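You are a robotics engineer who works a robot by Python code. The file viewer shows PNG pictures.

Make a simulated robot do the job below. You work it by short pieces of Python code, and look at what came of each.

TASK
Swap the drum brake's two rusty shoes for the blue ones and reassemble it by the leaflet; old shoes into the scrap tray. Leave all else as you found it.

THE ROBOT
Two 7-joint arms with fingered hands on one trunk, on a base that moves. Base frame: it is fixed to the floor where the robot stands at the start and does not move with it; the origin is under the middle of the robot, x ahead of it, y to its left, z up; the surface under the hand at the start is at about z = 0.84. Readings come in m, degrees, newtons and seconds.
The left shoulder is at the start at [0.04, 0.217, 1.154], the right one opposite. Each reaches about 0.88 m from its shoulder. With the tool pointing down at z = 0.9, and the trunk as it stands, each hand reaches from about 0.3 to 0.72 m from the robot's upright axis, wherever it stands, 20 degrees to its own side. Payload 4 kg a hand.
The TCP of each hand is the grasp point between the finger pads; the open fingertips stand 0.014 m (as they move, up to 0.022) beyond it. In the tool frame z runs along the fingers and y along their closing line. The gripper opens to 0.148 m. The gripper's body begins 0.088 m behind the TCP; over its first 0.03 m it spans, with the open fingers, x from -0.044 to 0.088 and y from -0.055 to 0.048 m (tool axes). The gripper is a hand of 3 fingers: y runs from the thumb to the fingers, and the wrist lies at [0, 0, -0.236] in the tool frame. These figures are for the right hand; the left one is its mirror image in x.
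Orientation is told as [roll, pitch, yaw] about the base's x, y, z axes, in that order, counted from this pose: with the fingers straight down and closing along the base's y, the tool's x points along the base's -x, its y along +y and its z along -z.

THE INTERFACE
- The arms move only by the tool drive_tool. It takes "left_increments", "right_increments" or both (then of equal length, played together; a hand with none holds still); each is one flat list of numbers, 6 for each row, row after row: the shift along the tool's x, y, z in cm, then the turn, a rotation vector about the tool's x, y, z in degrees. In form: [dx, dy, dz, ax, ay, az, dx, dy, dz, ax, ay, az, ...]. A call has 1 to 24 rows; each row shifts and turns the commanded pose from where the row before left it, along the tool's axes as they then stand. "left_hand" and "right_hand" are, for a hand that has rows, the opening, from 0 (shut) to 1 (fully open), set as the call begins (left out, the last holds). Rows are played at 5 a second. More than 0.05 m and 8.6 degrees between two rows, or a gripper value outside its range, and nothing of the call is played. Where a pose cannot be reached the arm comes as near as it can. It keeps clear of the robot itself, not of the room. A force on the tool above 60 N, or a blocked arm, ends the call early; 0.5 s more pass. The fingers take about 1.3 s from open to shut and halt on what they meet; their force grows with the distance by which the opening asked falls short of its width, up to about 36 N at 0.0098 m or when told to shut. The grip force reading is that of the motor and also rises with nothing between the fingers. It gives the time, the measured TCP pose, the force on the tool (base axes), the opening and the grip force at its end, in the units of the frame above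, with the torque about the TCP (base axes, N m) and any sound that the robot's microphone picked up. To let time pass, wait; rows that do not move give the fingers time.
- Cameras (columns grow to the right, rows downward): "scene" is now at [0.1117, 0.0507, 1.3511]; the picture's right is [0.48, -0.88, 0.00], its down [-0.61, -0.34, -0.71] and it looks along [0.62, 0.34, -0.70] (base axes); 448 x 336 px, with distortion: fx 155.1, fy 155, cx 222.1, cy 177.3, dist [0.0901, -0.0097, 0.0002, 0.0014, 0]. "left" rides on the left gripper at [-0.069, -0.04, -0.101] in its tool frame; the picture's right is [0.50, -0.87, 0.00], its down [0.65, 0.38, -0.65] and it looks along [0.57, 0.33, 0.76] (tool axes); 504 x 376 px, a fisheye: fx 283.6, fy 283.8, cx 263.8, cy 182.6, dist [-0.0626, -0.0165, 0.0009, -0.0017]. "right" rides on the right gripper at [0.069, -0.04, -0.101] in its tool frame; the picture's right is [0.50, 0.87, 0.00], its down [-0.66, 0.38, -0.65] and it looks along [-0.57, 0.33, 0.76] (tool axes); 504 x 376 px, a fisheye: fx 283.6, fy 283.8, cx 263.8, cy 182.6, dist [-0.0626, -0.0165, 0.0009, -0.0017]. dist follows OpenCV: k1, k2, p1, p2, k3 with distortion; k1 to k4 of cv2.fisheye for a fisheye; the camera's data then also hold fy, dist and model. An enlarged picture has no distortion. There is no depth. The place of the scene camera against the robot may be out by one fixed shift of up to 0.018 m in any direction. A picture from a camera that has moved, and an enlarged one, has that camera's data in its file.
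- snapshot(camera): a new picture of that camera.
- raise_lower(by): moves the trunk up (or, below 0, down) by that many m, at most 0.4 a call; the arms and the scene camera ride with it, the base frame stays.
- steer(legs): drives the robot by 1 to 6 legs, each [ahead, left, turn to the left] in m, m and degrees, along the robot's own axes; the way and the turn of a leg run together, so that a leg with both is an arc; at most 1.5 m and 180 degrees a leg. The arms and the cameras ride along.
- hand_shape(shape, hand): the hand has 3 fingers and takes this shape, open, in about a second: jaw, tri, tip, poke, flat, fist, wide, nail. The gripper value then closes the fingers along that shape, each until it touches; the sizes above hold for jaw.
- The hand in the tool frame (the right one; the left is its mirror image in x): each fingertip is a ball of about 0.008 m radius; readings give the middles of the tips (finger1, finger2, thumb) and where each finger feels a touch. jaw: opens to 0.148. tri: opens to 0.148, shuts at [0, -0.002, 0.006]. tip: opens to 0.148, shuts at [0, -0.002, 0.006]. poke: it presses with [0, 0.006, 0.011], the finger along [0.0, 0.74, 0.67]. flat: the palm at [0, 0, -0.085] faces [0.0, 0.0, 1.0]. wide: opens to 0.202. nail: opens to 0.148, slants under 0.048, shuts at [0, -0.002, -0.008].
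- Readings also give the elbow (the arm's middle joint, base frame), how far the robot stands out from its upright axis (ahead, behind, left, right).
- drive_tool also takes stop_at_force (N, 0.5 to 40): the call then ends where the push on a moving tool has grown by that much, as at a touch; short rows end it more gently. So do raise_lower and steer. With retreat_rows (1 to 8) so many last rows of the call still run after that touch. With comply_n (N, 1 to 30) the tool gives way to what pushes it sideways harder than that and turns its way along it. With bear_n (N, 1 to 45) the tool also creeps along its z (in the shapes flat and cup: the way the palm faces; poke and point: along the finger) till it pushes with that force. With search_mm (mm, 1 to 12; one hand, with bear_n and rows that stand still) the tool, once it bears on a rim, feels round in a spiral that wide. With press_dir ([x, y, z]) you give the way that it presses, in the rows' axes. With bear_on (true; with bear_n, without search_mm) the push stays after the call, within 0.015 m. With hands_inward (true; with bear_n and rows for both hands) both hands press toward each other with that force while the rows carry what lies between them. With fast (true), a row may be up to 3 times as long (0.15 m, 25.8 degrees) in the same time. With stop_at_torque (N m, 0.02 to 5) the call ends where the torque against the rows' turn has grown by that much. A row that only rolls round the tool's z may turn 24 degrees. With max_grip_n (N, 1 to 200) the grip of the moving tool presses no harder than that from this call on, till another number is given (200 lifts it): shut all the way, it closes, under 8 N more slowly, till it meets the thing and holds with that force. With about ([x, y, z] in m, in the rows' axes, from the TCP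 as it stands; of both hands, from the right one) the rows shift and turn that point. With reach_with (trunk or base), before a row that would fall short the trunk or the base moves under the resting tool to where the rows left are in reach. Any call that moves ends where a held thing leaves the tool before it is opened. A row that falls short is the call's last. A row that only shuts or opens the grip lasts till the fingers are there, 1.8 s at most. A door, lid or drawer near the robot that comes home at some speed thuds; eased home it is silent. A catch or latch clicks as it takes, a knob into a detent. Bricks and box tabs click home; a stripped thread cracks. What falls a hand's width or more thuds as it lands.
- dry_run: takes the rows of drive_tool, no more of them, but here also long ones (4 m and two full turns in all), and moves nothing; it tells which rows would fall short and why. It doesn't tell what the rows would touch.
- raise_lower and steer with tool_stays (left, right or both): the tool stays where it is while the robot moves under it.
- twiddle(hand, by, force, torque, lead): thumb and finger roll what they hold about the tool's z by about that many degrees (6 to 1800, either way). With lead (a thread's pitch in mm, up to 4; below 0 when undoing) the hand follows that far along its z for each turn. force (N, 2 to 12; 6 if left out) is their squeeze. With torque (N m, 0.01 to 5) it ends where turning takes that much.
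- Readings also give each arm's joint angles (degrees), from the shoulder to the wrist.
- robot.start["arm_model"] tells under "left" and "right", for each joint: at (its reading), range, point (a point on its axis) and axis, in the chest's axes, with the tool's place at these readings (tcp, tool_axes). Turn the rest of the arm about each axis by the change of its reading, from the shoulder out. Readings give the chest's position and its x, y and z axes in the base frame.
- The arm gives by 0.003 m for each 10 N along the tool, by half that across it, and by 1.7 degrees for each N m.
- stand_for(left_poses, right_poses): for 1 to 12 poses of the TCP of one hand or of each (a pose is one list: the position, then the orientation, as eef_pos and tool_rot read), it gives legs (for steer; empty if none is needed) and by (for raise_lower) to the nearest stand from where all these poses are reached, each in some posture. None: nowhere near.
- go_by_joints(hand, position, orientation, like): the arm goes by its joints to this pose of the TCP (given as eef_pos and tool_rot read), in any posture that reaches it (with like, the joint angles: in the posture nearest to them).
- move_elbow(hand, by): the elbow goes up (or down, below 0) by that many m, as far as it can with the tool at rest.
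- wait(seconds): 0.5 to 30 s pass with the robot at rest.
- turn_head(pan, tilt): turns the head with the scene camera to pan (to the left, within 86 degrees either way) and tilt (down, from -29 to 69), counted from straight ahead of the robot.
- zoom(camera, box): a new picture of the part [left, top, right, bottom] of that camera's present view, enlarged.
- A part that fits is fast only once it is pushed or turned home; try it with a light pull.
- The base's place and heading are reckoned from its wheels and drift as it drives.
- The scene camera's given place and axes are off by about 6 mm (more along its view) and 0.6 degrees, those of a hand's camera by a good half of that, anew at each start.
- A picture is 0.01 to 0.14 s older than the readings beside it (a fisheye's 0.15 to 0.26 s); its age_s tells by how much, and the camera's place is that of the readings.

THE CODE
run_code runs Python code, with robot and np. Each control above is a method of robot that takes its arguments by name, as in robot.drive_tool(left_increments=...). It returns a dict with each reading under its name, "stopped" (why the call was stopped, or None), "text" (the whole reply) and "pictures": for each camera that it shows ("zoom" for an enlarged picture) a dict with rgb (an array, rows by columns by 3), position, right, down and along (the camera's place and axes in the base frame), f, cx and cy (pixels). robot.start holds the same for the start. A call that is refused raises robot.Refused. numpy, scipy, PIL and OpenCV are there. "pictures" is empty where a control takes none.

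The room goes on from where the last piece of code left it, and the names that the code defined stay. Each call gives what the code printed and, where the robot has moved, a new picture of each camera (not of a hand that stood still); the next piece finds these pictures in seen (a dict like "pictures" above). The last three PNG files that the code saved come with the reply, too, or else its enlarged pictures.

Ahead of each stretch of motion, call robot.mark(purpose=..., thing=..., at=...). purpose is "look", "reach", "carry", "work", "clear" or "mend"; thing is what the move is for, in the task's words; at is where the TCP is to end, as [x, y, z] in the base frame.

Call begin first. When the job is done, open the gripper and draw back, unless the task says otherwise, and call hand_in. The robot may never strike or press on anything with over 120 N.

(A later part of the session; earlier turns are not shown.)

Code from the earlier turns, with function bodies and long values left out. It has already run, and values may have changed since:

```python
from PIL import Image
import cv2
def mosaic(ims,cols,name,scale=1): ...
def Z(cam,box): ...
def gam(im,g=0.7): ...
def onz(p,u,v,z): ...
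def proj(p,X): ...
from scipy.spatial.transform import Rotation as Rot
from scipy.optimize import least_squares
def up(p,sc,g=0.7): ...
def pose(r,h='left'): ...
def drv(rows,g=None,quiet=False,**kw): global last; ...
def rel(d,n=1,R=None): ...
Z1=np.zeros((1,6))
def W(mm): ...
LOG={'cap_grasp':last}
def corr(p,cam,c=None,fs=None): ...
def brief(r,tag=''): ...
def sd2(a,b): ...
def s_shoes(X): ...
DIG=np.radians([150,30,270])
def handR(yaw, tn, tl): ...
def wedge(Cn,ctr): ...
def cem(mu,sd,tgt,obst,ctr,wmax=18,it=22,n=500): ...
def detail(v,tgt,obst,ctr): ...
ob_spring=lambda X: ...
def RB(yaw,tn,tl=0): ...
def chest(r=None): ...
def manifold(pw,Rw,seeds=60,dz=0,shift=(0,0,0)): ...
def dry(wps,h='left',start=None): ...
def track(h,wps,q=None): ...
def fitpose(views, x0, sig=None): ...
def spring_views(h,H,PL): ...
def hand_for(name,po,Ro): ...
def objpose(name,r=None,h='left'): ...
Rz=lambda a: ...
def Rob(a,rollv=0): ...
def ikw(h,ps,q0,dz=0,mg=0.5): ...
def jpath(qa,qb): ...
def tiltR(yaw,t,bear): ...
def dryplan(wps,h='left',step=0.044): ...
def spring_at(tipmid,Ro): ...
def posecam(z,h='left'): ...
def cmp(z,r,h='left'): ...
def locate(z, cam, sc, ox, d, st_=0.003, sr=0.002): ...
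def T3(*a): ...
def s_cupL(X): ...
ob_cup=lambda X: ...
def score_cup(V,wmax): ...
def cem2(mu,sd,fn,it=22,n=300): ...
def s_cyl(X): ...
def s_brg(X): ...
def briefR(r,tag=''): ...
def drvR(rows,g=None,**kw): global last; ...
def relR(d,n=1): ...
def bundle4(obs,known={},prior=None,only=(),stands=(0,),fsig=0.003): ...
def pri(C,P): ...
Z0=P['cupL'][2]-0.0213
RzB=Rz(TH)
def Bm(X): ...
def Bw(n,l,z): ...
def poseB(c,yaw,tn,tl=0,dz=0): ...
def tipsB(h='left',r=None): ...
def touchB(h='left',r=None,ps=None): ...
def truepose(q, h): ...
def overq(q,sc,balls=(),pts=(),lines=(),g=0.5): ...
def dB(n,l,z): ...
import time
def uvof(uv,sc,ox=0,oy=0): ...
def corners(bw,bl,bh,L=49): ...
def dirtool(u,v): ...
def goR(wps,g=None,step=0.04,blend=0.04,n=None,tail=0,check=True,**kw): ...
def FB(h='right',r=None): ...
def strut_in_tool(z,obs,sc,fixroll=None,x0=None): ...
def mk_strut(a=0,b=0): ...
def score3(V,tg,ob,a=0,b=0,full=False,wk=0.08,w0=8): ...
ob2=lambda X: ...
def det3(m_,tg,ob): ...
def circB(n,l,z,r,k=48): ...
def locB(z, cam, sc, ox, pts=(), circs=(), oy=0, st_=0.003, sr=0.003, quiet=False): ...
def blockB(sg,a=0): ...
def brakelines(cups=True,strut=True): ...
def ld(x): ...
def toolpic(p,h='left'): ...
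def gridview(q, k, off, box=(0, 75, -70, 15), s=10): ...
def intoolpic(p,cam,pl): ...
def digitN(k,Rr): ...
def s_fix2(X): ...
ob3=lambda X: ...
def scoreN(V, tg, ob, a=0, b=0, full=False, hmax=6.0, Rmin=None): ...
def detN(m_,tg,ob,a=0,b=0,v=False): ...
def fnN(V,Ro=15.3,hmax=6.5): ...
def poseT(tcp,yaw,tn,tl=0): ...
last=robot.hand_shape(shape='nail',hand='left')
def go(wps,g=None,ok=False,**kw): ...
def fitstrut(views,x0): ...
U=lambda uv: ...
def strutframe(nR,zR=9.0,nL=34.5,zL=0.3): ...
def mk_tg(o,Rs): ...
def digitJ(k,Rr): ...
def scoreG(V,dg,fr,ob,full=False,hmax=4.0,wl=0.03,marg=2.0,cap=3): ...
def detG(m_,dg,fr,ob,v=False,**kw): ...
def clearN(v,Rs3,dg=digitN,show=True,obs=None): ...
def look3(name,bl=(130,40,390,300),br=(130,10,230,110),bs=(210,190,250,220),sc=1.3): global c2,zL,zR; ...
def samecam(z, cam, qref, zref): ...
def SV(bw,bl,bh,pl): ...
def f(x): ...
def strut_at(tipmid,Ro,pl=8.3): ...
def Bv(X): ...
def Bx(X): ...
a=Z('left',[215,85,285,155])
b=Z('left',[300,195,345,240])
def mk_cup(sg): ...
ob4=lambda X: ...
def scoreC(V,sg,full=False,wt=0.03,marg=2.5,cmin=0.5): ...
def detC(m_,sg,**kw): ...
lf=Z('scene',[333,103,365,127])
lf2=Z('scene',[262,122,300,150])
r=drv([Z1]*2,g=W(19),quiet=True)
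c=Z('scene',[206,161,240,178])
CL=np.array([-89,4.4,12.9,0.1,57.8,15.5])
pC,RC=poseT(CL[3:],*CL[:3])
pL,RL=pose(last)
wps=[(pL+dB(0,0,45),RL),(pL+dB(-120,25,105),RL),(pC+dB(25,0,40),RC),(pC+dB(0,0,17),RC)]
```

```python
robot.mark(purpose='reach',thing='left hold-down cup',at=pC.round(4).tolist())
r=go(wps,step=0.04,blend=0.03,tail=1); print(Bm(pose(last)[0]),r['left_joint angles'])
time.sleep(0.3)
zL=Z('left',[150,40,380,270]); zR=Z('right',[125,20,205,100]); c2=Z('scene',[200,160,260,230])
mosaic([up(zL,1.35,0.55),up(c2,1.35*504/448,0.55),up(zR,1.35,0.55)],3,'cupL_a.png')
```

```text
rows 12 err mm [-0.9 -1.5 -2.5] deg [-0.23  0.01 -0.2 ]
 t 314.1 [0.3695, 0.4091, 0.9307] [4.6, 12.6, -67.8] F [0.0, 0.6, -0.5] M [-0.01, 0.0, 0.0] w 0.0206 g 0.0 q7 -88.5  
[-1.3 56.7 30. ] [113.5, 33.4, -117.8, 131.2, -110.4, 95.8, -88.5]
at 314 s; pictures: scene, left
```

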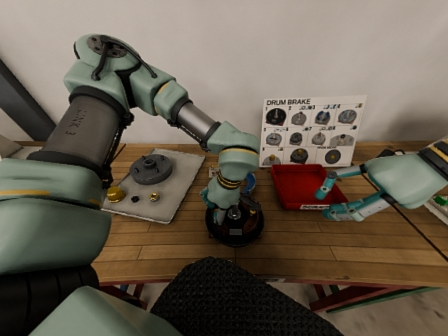

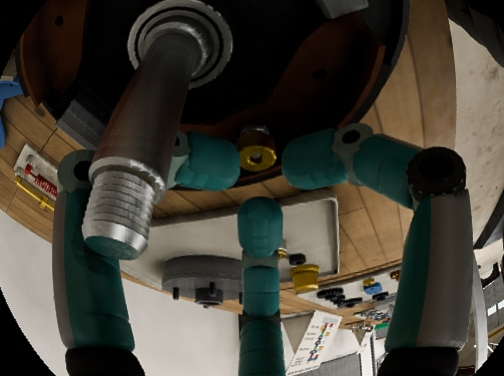

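View /workdir/runs/start0/cupL_a.png

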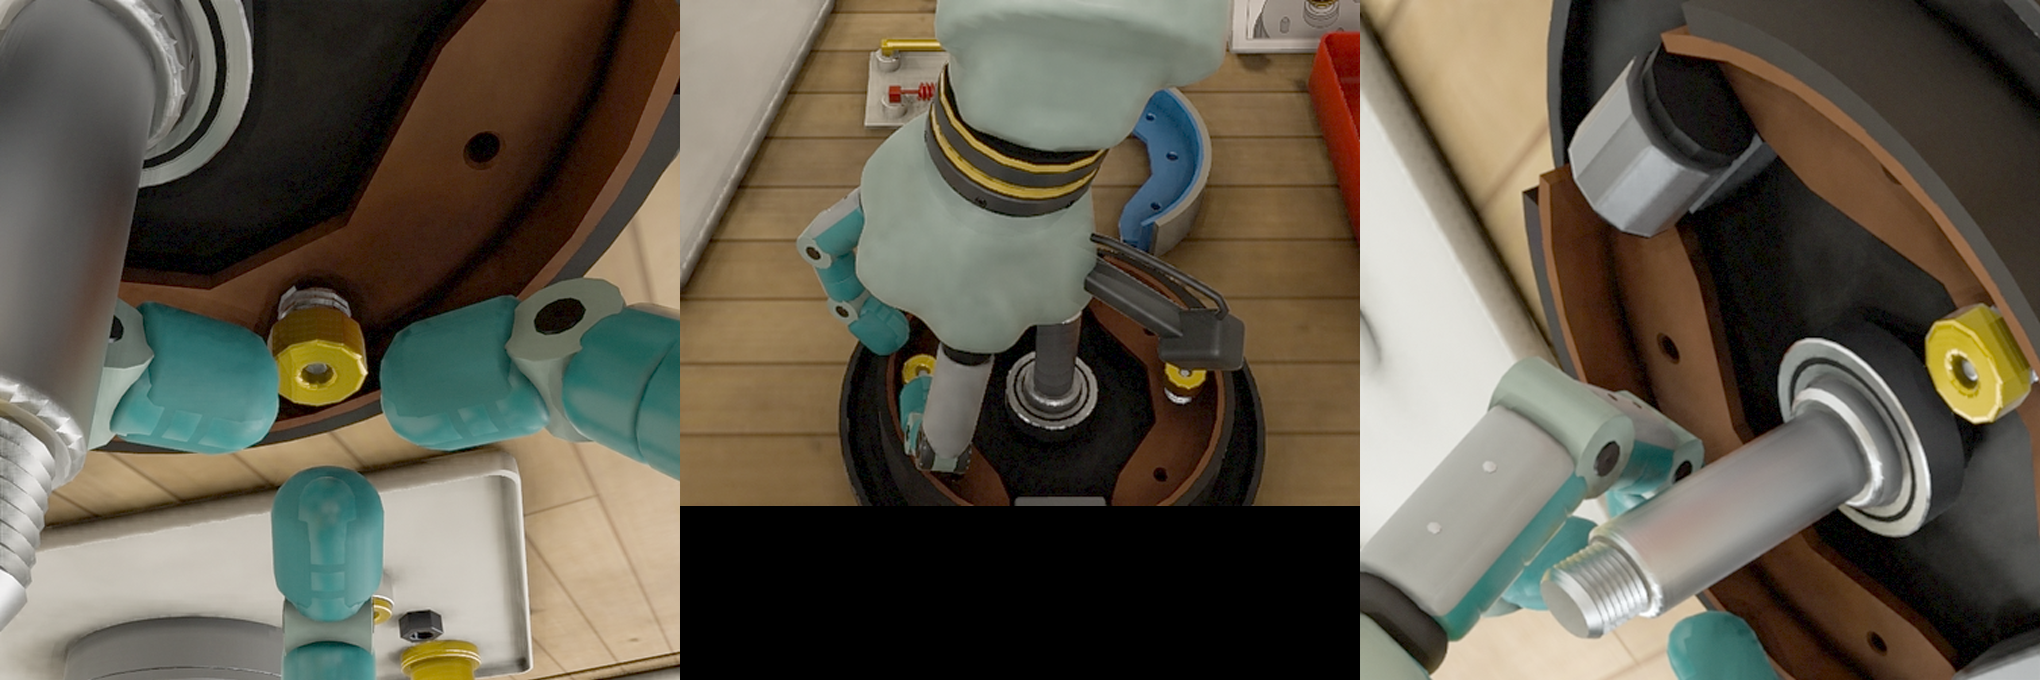

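```python
sL=seen['left']
qL_=locB(zL,'left',1.35,0,circs=[((0,58,21.3,9.1),[(273,362),(290,346),(320,341),(350,350),(368,370),(362,392),(340,404),(305,405),(281,392)]),((0,0,8.1,20.7),[(245,5),(254,60),(245,112),(215,158),(180,178),(145,187)])],pts=[((0,58,21.3),(319,373))])
tp,tR=truepose(qL_,'left'); print('TCP',Bm(tp),'reading',Bm(pose(last)[0]))
print('spring hole',Bm(onz(qL_,*uvof((482,147),1.35),Z0+0.0027)))
d=np.array([0.1,57.8,14.0])-Bm(tp); print(d)
r=drv(np.vstack([rel(dB(d[0],d[1],-6),2),rel(dB(0,0,d[2]+6),4),Z1]),quiet=True,stop_at_force=4); brief(r); print(FB('left'),Bm(pose(last)[0]),touchB(),r['left_fingertips'])
time.sleep(0.3)
zL=Z('left',[200,110,320,230]); zR=Z('right',[135,50,195,110]); c2=Z('scene',[200,195,245,229])
mosaic([up(zL,1.3,0.55),up(c2,1.3*504/448,0.55),up(zR,1.3,0.55)],3,'cupL_b.png'); time.sleep(0.2)
```

```text
cam shift (brake mm) [-0.6  0.1  0.9] rot [-0.02  0.01 -0.12] res [ 0.2  1.6  0.7 -0.4  0.8  2.6  1.3 -1.  -0.7  0.3  2.3 -0.2  0.1  0.2 -0.5  0.7  0.6]
TCP [-1.7 57.5 30.4] reading [-1.3 56.7 30. ]
spring hole [-39.2  42.8   2.7]
[  1.8   0.3 -16.4]
 t 316.1 [0.37, 0.4101, 0.9177] [4.5, 12.6, -67.8] F [0.3, -1.4, 1.6] M [0.01, 0.05, 0.05] w 0.0204 g 0.1 q7 -87.4 STOP stopped in row 7 (left hand): the force on the tool changed by as much 
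[-0.22 -1.41  1.6 ] [-0.5 57.4 17. ] [None, None, [-43.0, 56.9, 19.7]] [[-0.015, 0.0092, -0.0082], [0.016, 0.0091, -0.0088], [-0.0003, -0.0177, -0.0084]]
at 316 s; pictures: scene, left, cupL_b.png
```

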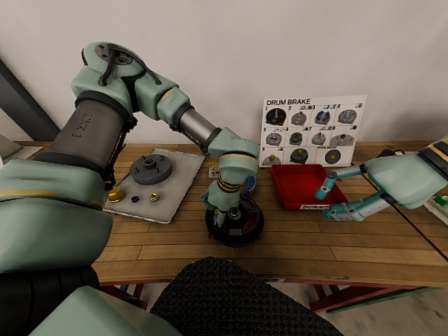

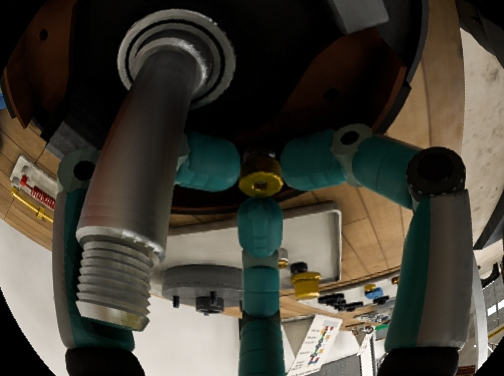

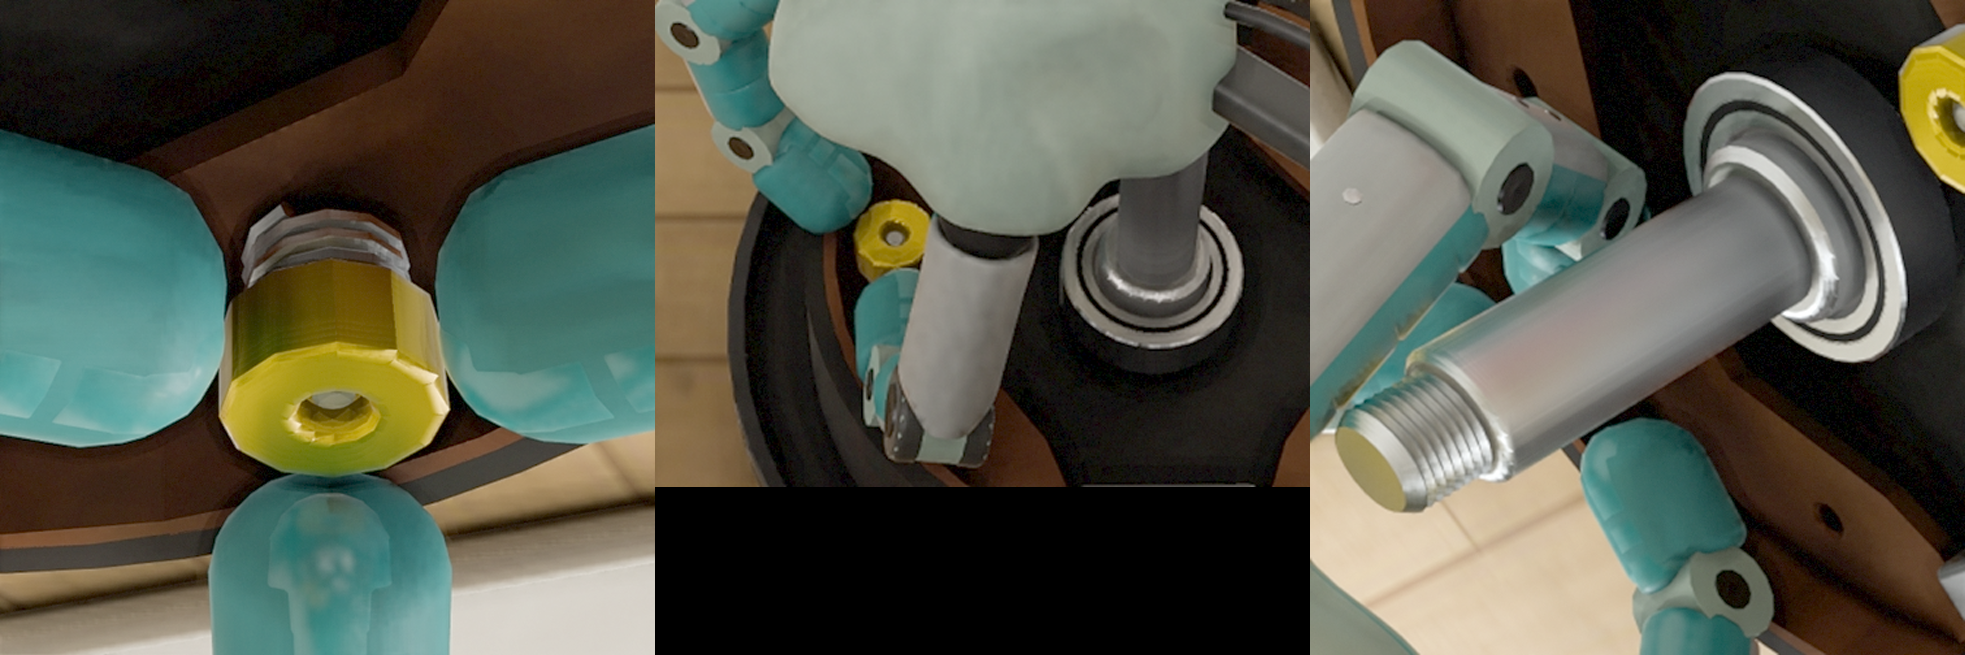

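```python
def cup_in_tool(z,sc,ox,pts,Rt_axis,r=9.0):
    q=corr(z,'left'); tp,tR=truepose(q,'left'); U_=np.array([uvof(p,sc,ox) for p in pts]); a=np.linspace(0,2*np.pi,361)
    def f(x):
        X=x/1000+r/1000*np.stack([np.cos(a),np.sin(a),0*a],1)+tp; pp=proj(q,X); t=np.gradient(pp,axis=0); t/=np.linalg.norm(t,axis=1,keepdims=True)
        D=U_[:,None]-pp[None]; i=np.linalg.norm(D,axis=2).argmin(1); d=D[np.arange(len(U_)),i]; return d[:,0]*t[i,1]-d[:,1]*t[i,0]
    s=least_squares(f,[0,0,4.]); print('cup top centre from TCP (brake axes)',(RzB.T@s.x).round(1),'tool',(tR.T@s.x).round(1),s.fun.round(1)); return s.x
x=cup_in_tool(zL,1.3,0,[(220,405),(238,371),(281,347),(338,342),(395,352),(437,378),(450,413),(432,447),(390,468),(280,468),(237,443)],None,9.1)
r=drv(np.vstack([rel(dB(0.5,0,-2.5),1),Z1]),quiet=True,stop_at_force=8); brief(r); print(FB('left'),Bm(pose(last)[0]),touchB())
```

```text
cup top centre from TCP (brake axes) [0.9 1.7 4.5] tool [ 2.6  1.3 -4. ] [ 0.1 -2.4 -2.9  0.6  2.2  2.4 -0.3 -3.1 -1.6  1.4  2.9]
 t 316.9 [0.3716, 0.4095, 0.9158] [4.4, 12.8, -67.8] F [0.3, -1.6, 5.4] M [-0.08, 0.2, 0.05] w 0.0195 g 0.0 q7 -87.6  
[-0.29 -1.6   5.4 ] [ 0.8 56.3 15.1] [None, None, [-41.5, 56.3, 18.6]]
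at 317 s; pictures: scene
```

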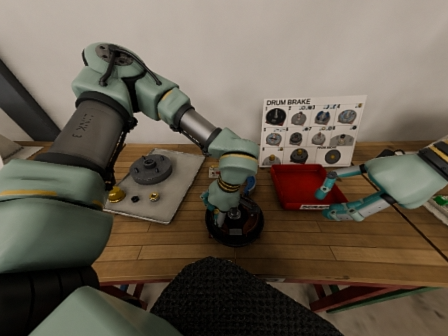

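```python
r=drv([Z1]*2,g=0.0,max_grip_n=18,quiet=True); brief(r); print(FB('left'),Bm(pose(last)[0]),touchB(),r['left_fingertips'])
time.sleep(0.3); zA=Z('left',[200,110,320,230])
robot.mark(purpose='work',thing='left hold-down cup',at=(pose(last)[0]+[0,0,0.02]).round(4).tolist())
r=drv(np.vstack([rel(dB(0,0,7),4),Z1]),quiet=True,stop_at_force=25); brief(r); print(FB('left'),Bm(pose(last)[0]),touchB(),r['left_fingertips'])
time.sleep(0.3); zL=Z('left',[200,110,320,230]); c2=Z('scene',[200,195,245,229])
mosaic([up(zA,1.3,0.55),up(zL,1.3,0.55),up(c2,1.3*504/448,0.55)],3,'cupL_c.png'); time.sleep(0.2)
```

```text
t 317.8 [0.3712, 0.4105, 0.9147] [4.7, 12.8, -67.8] F [0.8, -0.61, 3.8] M [-0.01, 0.03, 0.0] w 0.0137 g 18.4 q7 -87.3  
[ 0.53 -0.86  3.8 ] [ 0.8 57.4 14. ] [[3.6, 49.5, 15.9], [3.6, 65.8, 20.4], [-8.3, 57.7, 16.6]] [[-0.0107, 0.0061, -0.0082], [0.0129, 0.0078, -0.009], [-0.0004, -0.0151, -0.009]]
 t 319.0 [0.3713, 0.4099, 0.9184] [4.6, 12.7, -67.9] F [1.2, -1.1, -11.5] M [0.01, -0.01, 0.04] w 0.0111 g 17.7 q7 -87.3  
[  0.73  -1.46 -11.5 ] [ 0.7 56.8 17.7] [[4.2, 49.0, 18.0], [4.9, 65.6, 21.8], [-7.9, 57.3, 18.3]] [[-0.0126, 0.0059, -0.0074], [0.0123, 0.0077, -0.0083], [0.0, -0.0148, -0.0081]]
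at 319 s; pictures: scene, left, cupL_c.png
```

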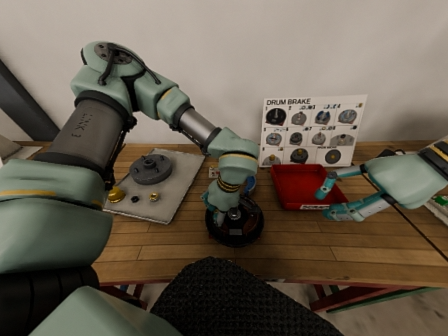

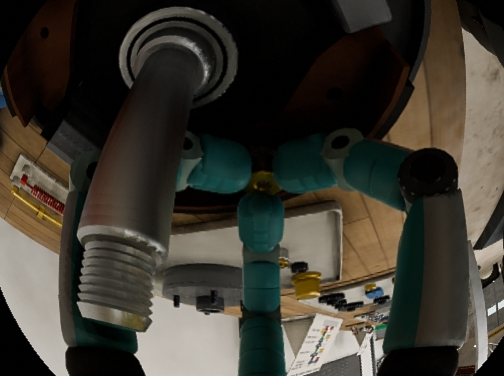

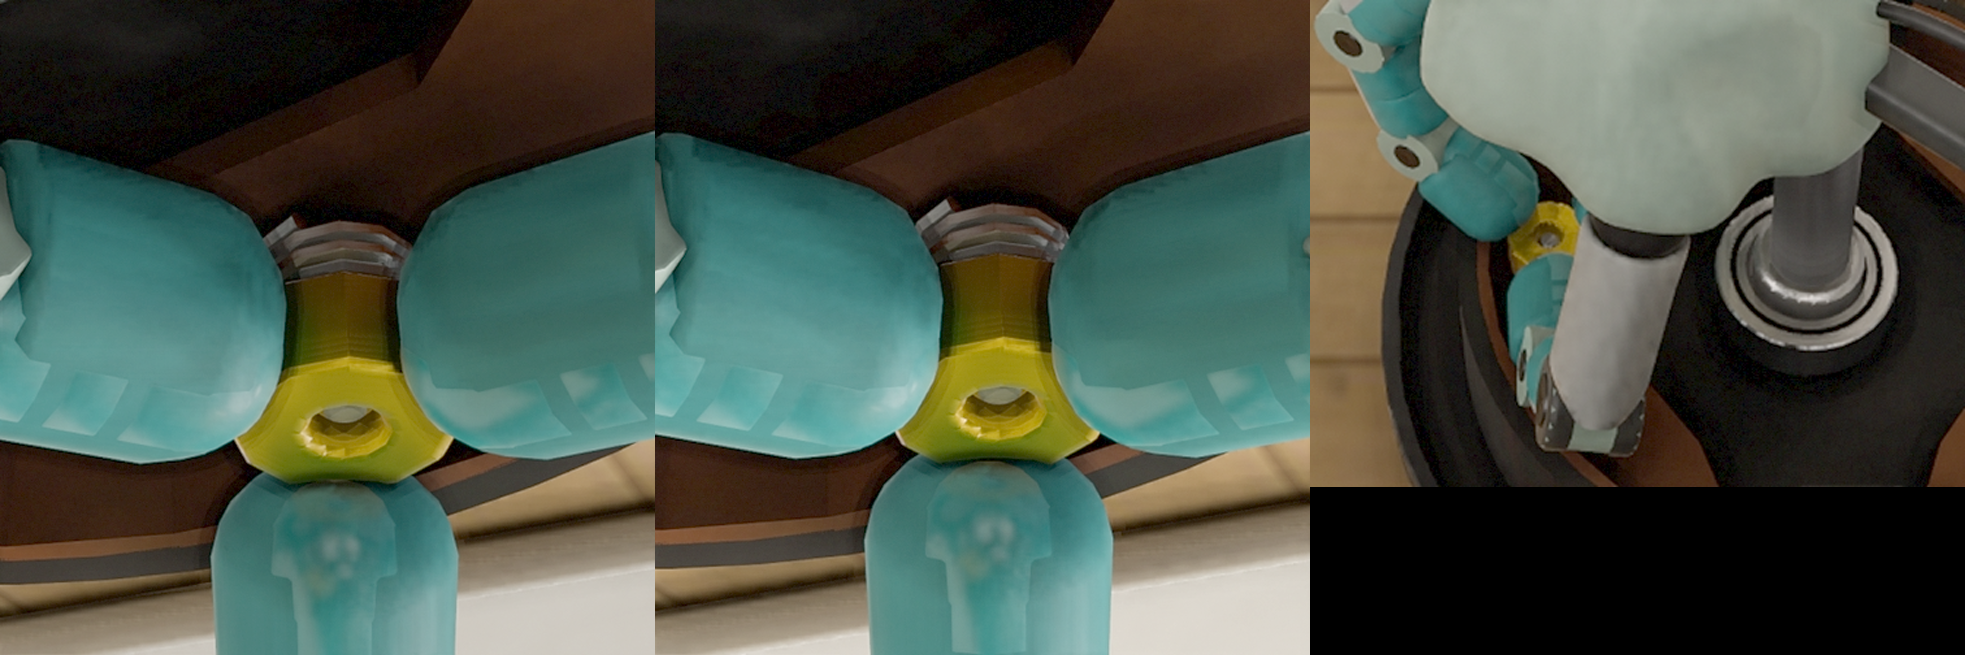

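```python
r=drv(np.vstack([Z1,rel(dB(0,0,4),3),Z1]),g=0.0,max_grip_n=30,quiet=True,stop_at_force=16); brief(r); print(FB('left'),Bm(pose(last)[0]),touchB(),r['left_fingertips'])
time.sleep(0.3); zL=Z('left',[200,110,320,230]); c2=Z('scene',[200,195,245,229])
mosaic([up(zL,1.3,0.55),up(c2,1.3*504/448,0.55)],2,'cupL_d.png'); time.sleep(0.2)
```

```text
t 320.4 [0.3711, 0.41, 0.9182] [4.6, 12.7, -67.9] F [2.1, -3.5, -22.1] M [0.01, -0.06, 0.1] w 0.0093 g 29.5 q7 -87.2  
[  0.71  -4.02 -22.1 ] [ 0.5 57.  17.5] [[4.1, 48.6, 16.2], [3.3, 65.3, 20.9], [-9.2, 57.2, 17.1]] [[-0.0126, 0.0059, -0.0074], [0.0122, 0.0071, -0.0076], [0.0005, -0.0142, -0.0073]]
at 320 s; pictures: scene, cupL_d.png
```

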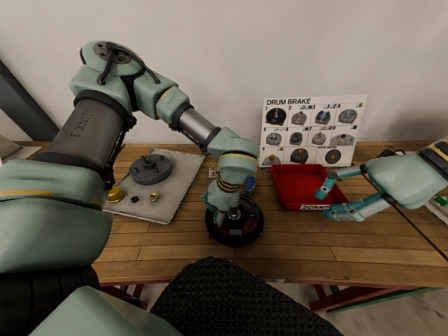

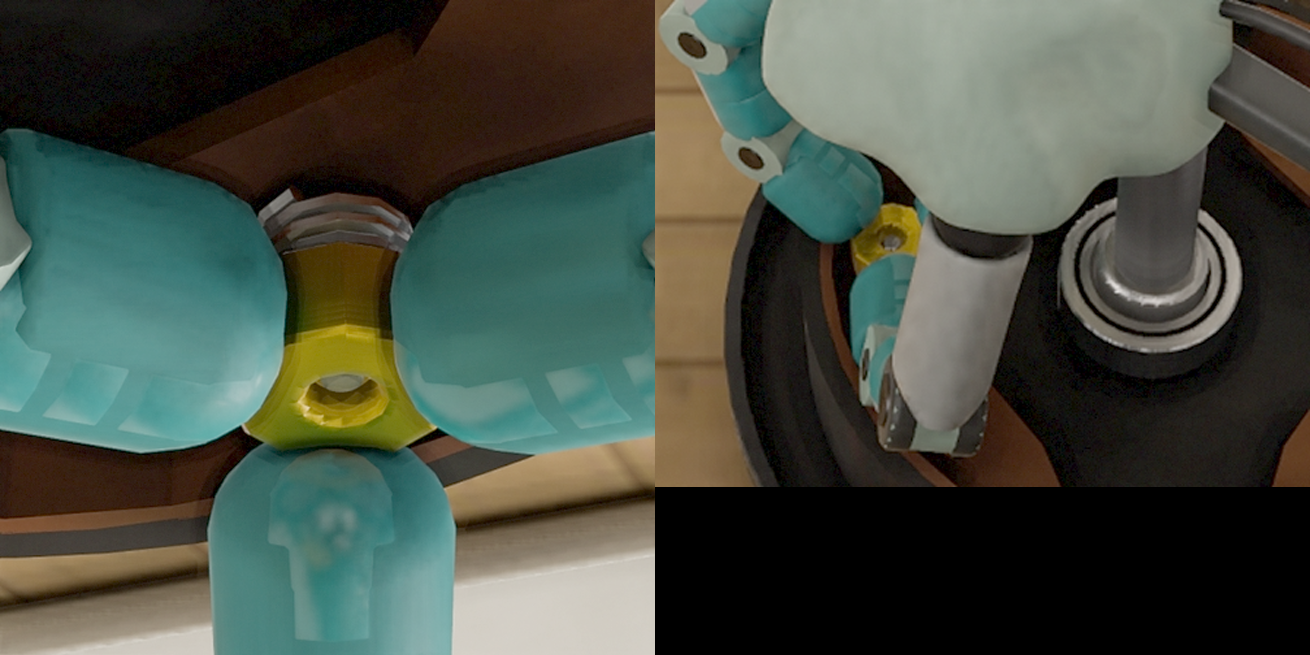

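```python
lf=Z('scene',[258,92,368,170]); l8=Z('scene',[322,124,366,156]); l9=Z('scene',[256,143,320,172])
mosaic([up(lf,2.0),up(l8,2.0),up(l9,2.0)],2,'leaf_all.png')
print(open('printed.txt').read()[:300])
```

```text
at 320 s; pictures: leaf_all.png
```

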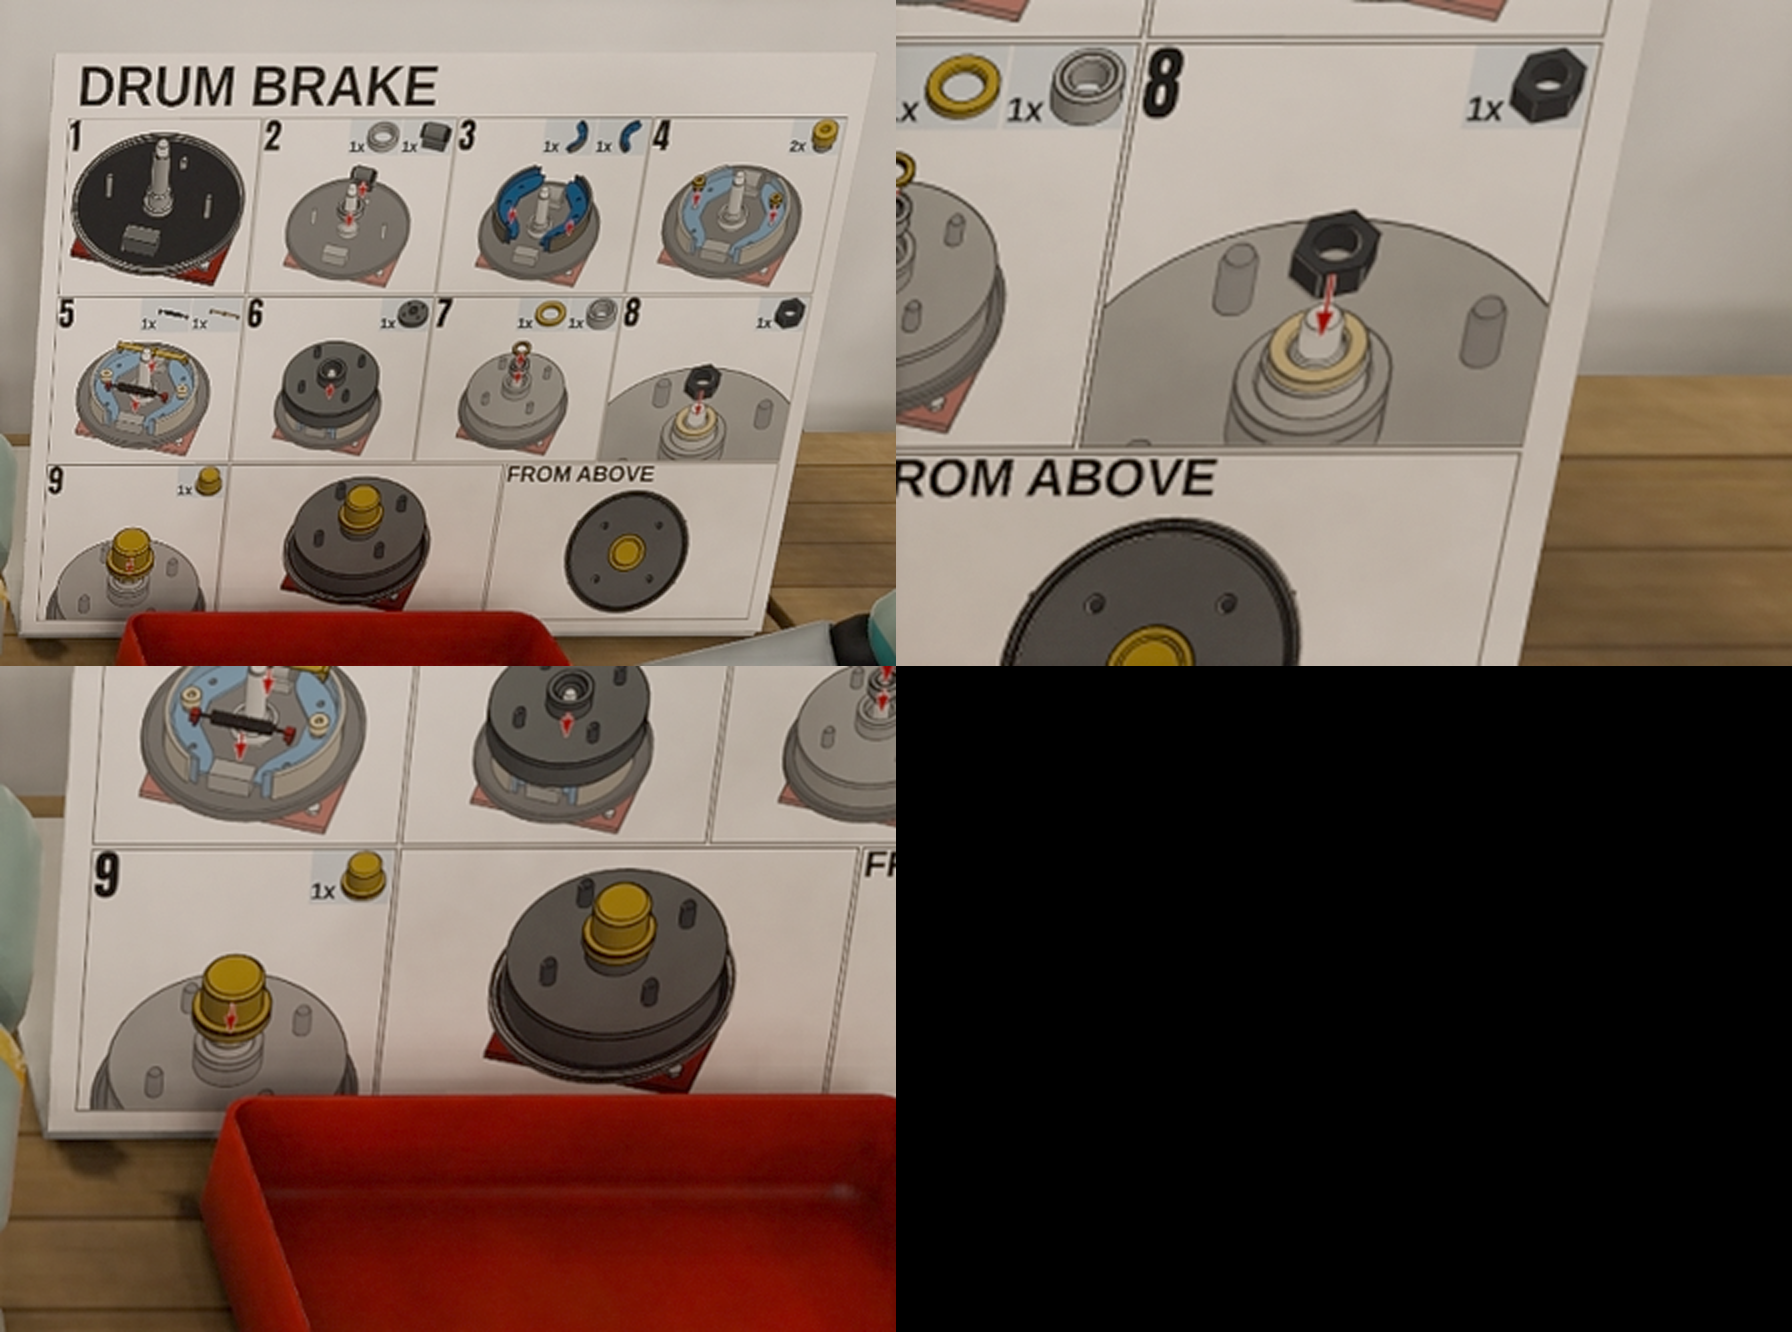

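```python
def turn_rows(deg,n,axis_pt,dz=0.0):
    # rows that turn the hand about the vertical through axis_pt (base frame)
    p,R=pose(last); rows=[]
    for i in range(n):
        Q=Rz(deg/n); p2=axis_pt+Q@(p-axis_pt)+[0,0,dz/n]; R2=Q@R
        rows.append(np.concatenate([R.T@(p2-p)*100,np.degrees(Rot.from_matrix(R.T@R2).as_rotvec())])); p,R=p2,R2
    return np.array(rows)
r=drv(np.vstack([rel(dB(0,0,-7.5),3),Z1,Z1]),quiet=True,max_grip_n=20); brief(r); print(FB('left'),Bm(pose(last)[0]),touchB())
time.sleep(0.3); zA=Z('left',[200,110,320,230]); cA_=Z('scene',[200,200,230,222])
ax=np.mean([Bw(*t) for t in touchB()],0); print(Bm(ax))
```

```text
t 321.7 [0.371, 0.41, 0.9178] [4.7, 12.7, -67.8] F [0.64, -1.81, -2.88] M [-0.02, 0.01, 0.02] w 0.0101 g 20.3 q7 -87.5  
[-0.05 -1.92 -2.88] [ 0.4 57.  17.1] [[3.5, 48.6, 17.0], [3.7, 64.1, 20.7], [-8.6, 56.0, 17.1]]
[-0.5 56.2 18.3]
at 322 s; pictures: scene, 579_zoom.png, 580_zoom.png
```

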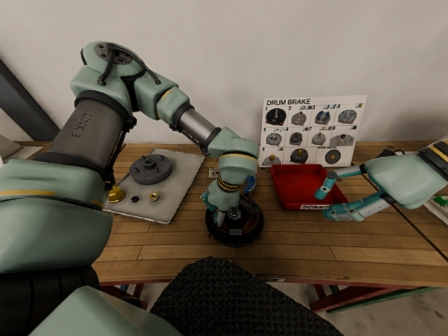

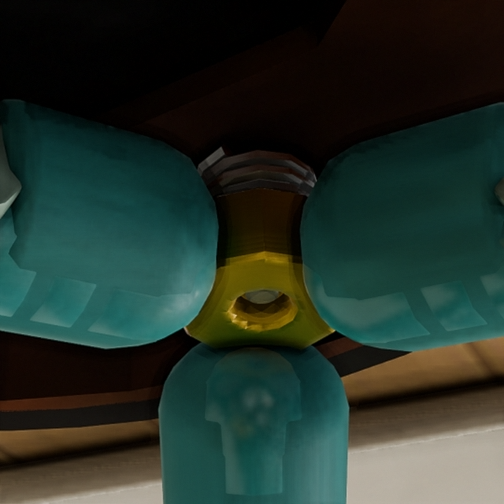

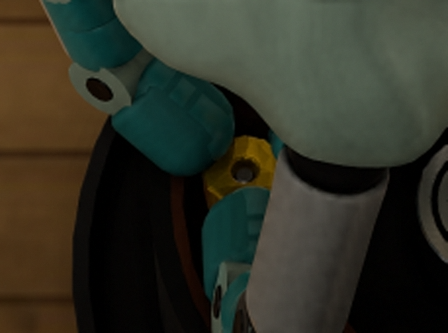

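```python
axL=Bw(0.0,57.3,18)
r=drv(np.vstack([rel(dB(0,-0.3,-2.5),1),Z1]),quiet=True); brief(r)
r=drv(np.vstack([turn_rows(20,5,axL),Z1,Z1]),quiet=True,stop_at_torque=0.2); brief(r); print(FB('left'),Bm(pose(last)[0]),touchB())
time.sleep(0.3); zL=Z('left',[200,110,320,230]); c2=Z('scene',[200,200,230,222])
mosaic([up(zA,1.3,0.55),up(zL,1.3,0.55),up(c2,1.3*504/448,0.55)],3,'cupL_e.png'); time.sleep(0.2)
```

```text
t 322.2 [0.371, 0.4119, 0.9172] [4.7, 12.7, -67.8] F [0.0, 2.0, 5.5] M [0.03, 0.03, -0.02] w 0.0113 g 20.0 q7 -87.5  
 t 324.5 [0.371, 0.4122, 0.9171] [4.7, 12.6, -48.1] F [1.83, 1.96, 3.99] M [0.01, -0.04, -0.1] w 0.0114 g 20.3 q7 -73.6  
[2.41 1.18 3.99] [ 1.2 59.1 16.4] [[7.3, 54.2, 15.6], [3.5, 67.5, 20.1], [-7.1, 55.3, 17.7]]
at 325 s; pictures: scene, left, cupL_e.png
```

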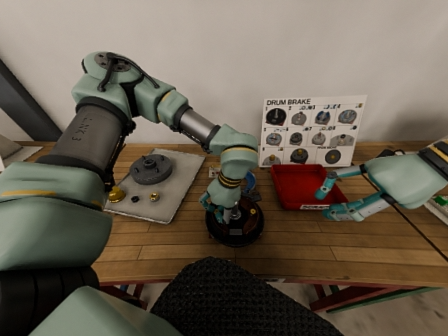

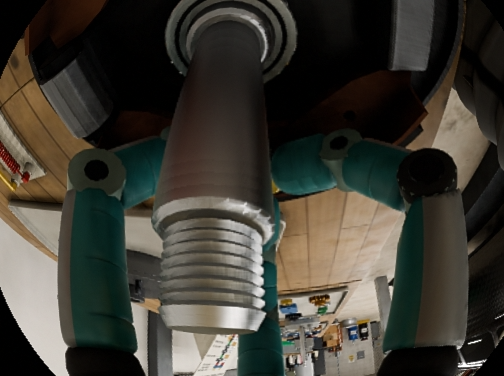

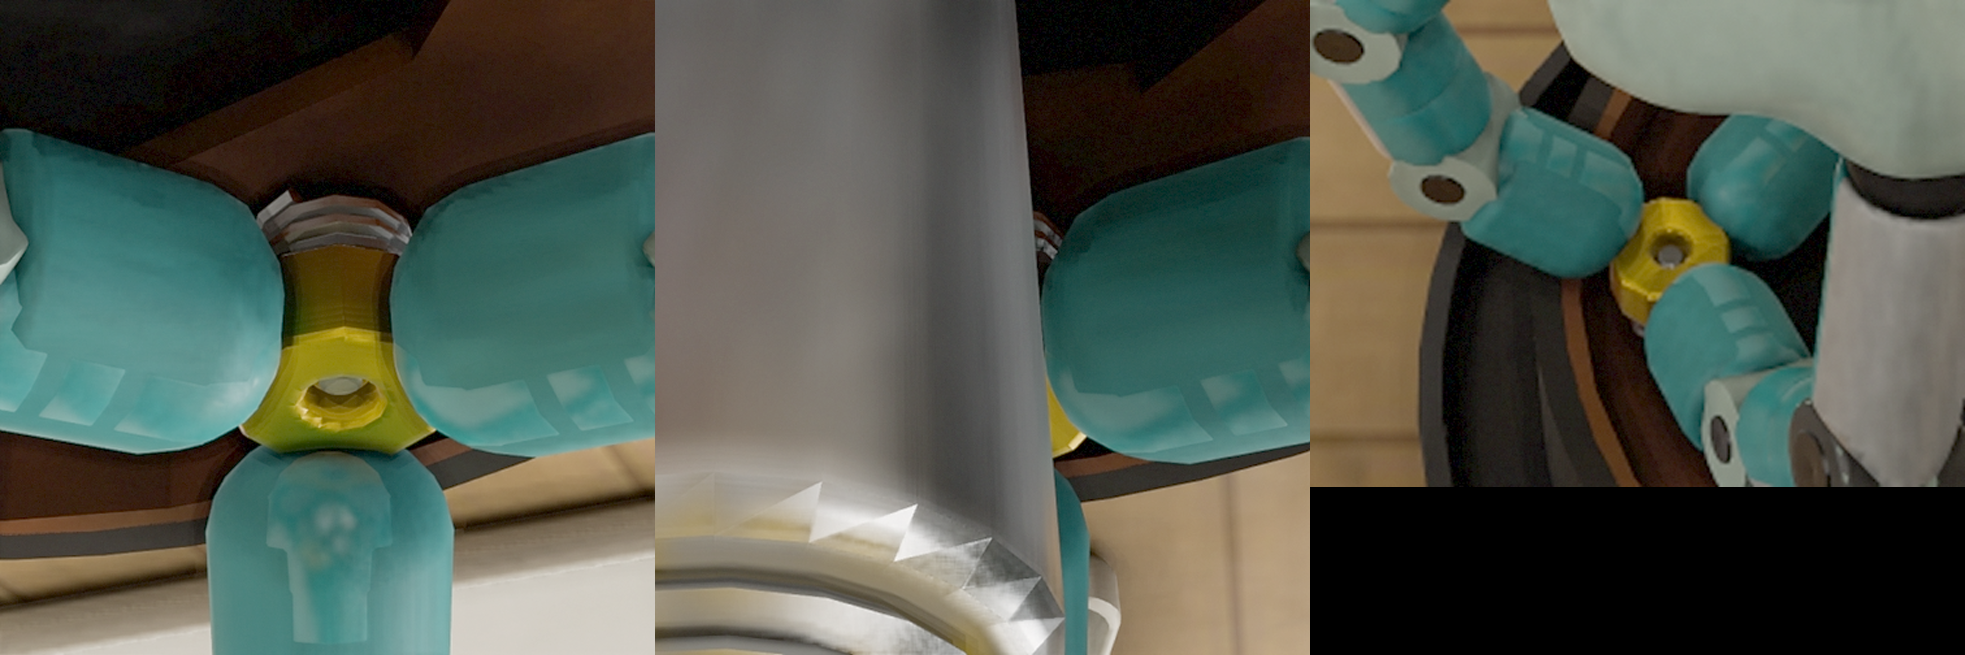

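```python
print(last['left_fingertips'],last.get('left_touch'))
A=cA_['rgb'][120:230,190:300]; B_=c2['rgb'][120:230,190:300]
c3_=Z('scene',[212,208,220,214]); zz=Z('left',[262,140,292,200])
mosaic([cv2.resize(gam(A,0.6),None,fx=6,fy=6,interpolation=cv2.INTER_CUBIC),cv2.resize(gam(B_,0.6),None,fx=6,fy=6,interpolation=cv2.INTER_CUBIC),up(zz,1.3,0.5)],3,'cupL_f.png')
```

```text
[[-0.013, 0.0049, -0.0075], [0.0123, 0.0088, -0.008], [0.0005, -0.0142, -0.0073]] [[-0.0067, 0.004, -0.0004], [0.0077, 0.0053, -0.0017], [-0.0002, -0.0089, -0.0022]]
at 325 s; pictures: cupL_f.png
```

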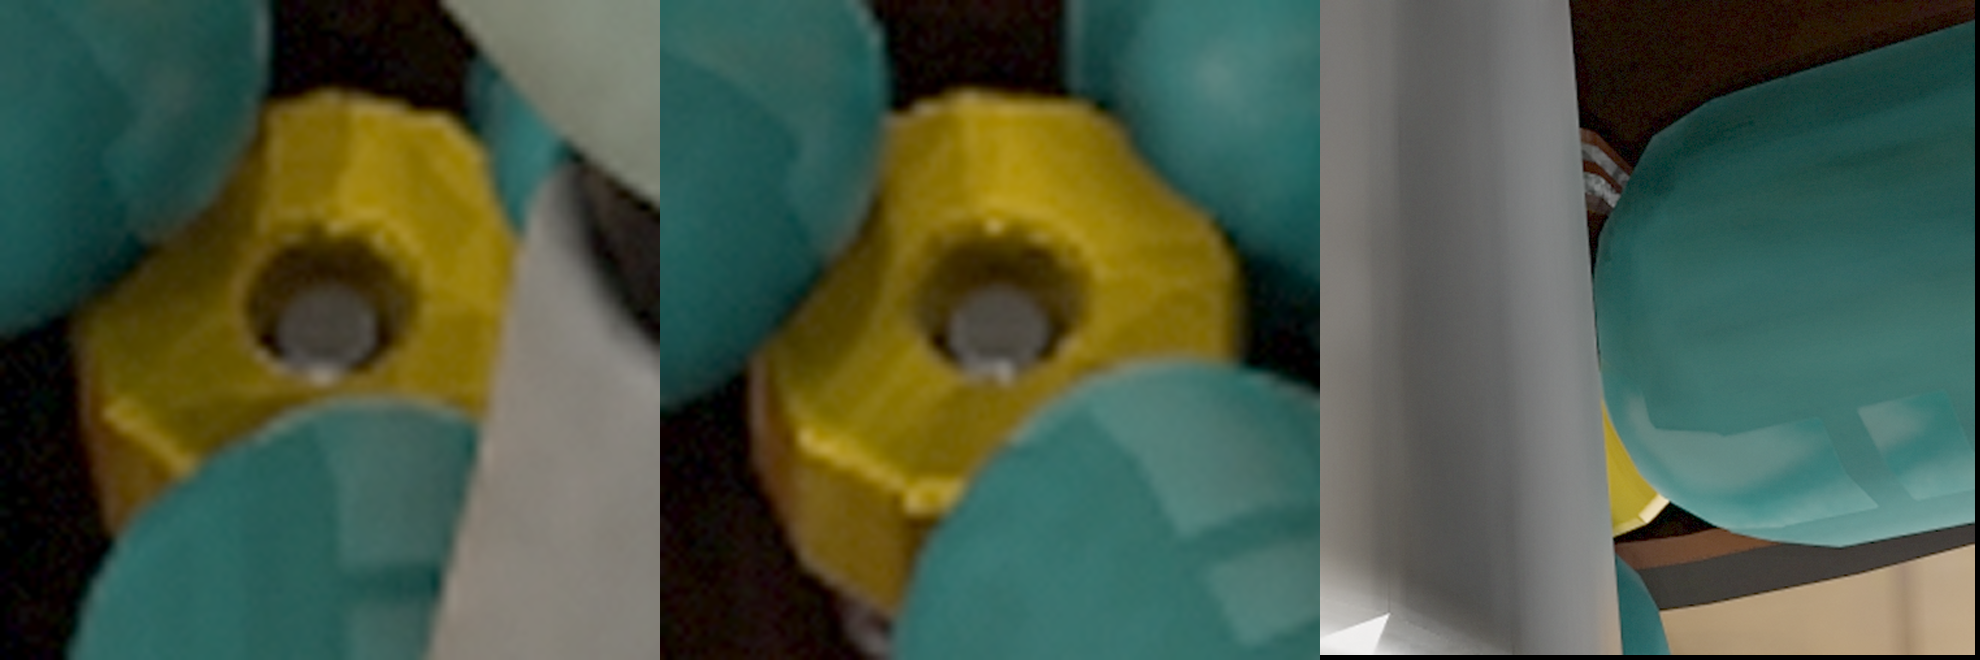

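```python
pL,RL=pose(last)
def clear_now(dpsi,axis,Rs3=(14,14,14)):
    Q=Rz(dpsi); p=axis+Q@(pL-axis); Rm=RzB.T@Q@RL; out=[]
    for k in range(3):
        pts,rad=digitN(k,Rs3[k]); X=Bx(p)+pts@Rm.T; out.append([float((f(X)-rad).min().round(1)) for f in (s_fix2,s_shoes)])
    return out
for dps in (0,20,30,36,42): print(dps,clear_now(dps,axL))
axL=Bw(0.8,58.3,18)
log=[]
for i in range(2):
    r=drv(np.vstack([turn_rows(18,4,axL),Z1]),quiet=True,stop_at_torque=0.15); brief(r); print(FB('left'),Bm(pose(last)[0]),r['left_fingertips'])
    time.sleep(0.25); log.append(Z('scene',[200,200,230,222]))
    if r['stopped'] or 'heard' in r: break
mosaic([cv2.resize(gam(x['rgb'][100:250,170:320],0.6),None,fx=4.5,fy=4.5,interpolation=cv2.INTER_CUBIC) for x in [c2]+log],3,'cupL_g.png'); time.sleep(0.2)
```

```text
0 [[15.3, 10.6], [32.2, 0.9], [26.7, 10.5]]
20 [[17.1, 8.0], [32.2, 0.9], [13.8, 11.7]]
30 [[22.7, 3.2], [32.2, 0.9], [5.1, 11.7]]
36 [[26.9, 1.0], [32.2, 0.9], [-0.0, 11.7]]
42 [[27.3, -0.8], [32.2, 0.9], [-4.8, 11.7]]
 t 325.8 [0.3715, 0.4116, 0.9173] [4.9, 12.6, -29.8] F [3.9, 0.6, 2.8] M [0.06, 0.05, -0.01] w 0.012 g 19.6 q7 -60.2  
[ 3.86 -0.83  2.8 ] [ 1.4 58.3 16.6] [[-0.0104, 0.0064, -0.0081], [0.0134, 0.0075, -0.0075], [0.0001, -0.014, -0.009]]
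 t 327.0 [0.3716, 0.4107, 0.9175] [4.9, 12.7, -11.7] F [2.8, -0.1, 6.5] M [0.05, -0.11, -0.14] w 0.0124 g 20.2 q7 -46.2  
[ 2.58 -1.09  6.5 ] [ 1.2 57.4 16.8] [[-0.0104, 0.0064, -0.0081], [0.0134, 0.0075, -0.0075], [0.0001, -0.014, -0.009]]
at 327 s; pictures: scene, left
```

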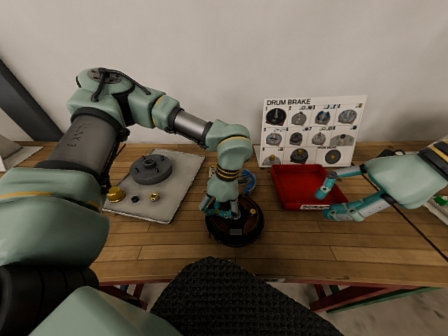

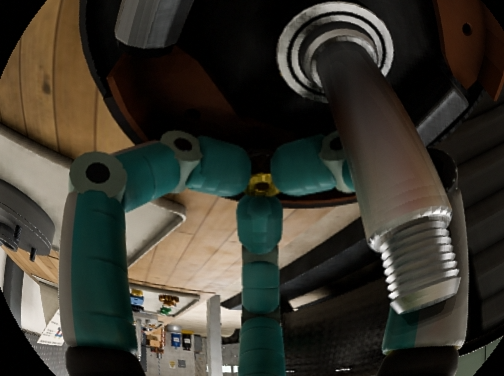

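```python
zL=Z('left',[200,110,320,230]); print(touchB(),last['text'][-300:])
mosaic([cv2.resize(gam(x['rgb'][100:250,170:320],0.6),None,fx=4.3,fy=4.3,interpolation=cv2.INTER_CUBIC) for x in [c2]+log]+[up(zA,1.3,0.5),up(zL,1.3,0.5)],3,'cupL_h.png')
```

```text
[[10.3, 57.4, 18.5], [-3.8, 65.1, 21.1], [-4.0, 50.3, 18.2]] -250.0]
trunk travel left (down, up): [-0.325, 0.181]
robot x, y, heading: [-0.0082, 0.2657, -7.9]
stands out: [0.552, 0.276, 0.502, 0.5]
chest position: [-0.0048, 0.2679, 1.1545]
chest axes: [[0.9905, -0.1373, -0.0045], [0.1373, 0.9905, -0.0001], [0.0044, -0.0005, 1.0]]
head pan, tilt: [29.0, 44.4]
at 327 s; pictures: cupL_h.png
```

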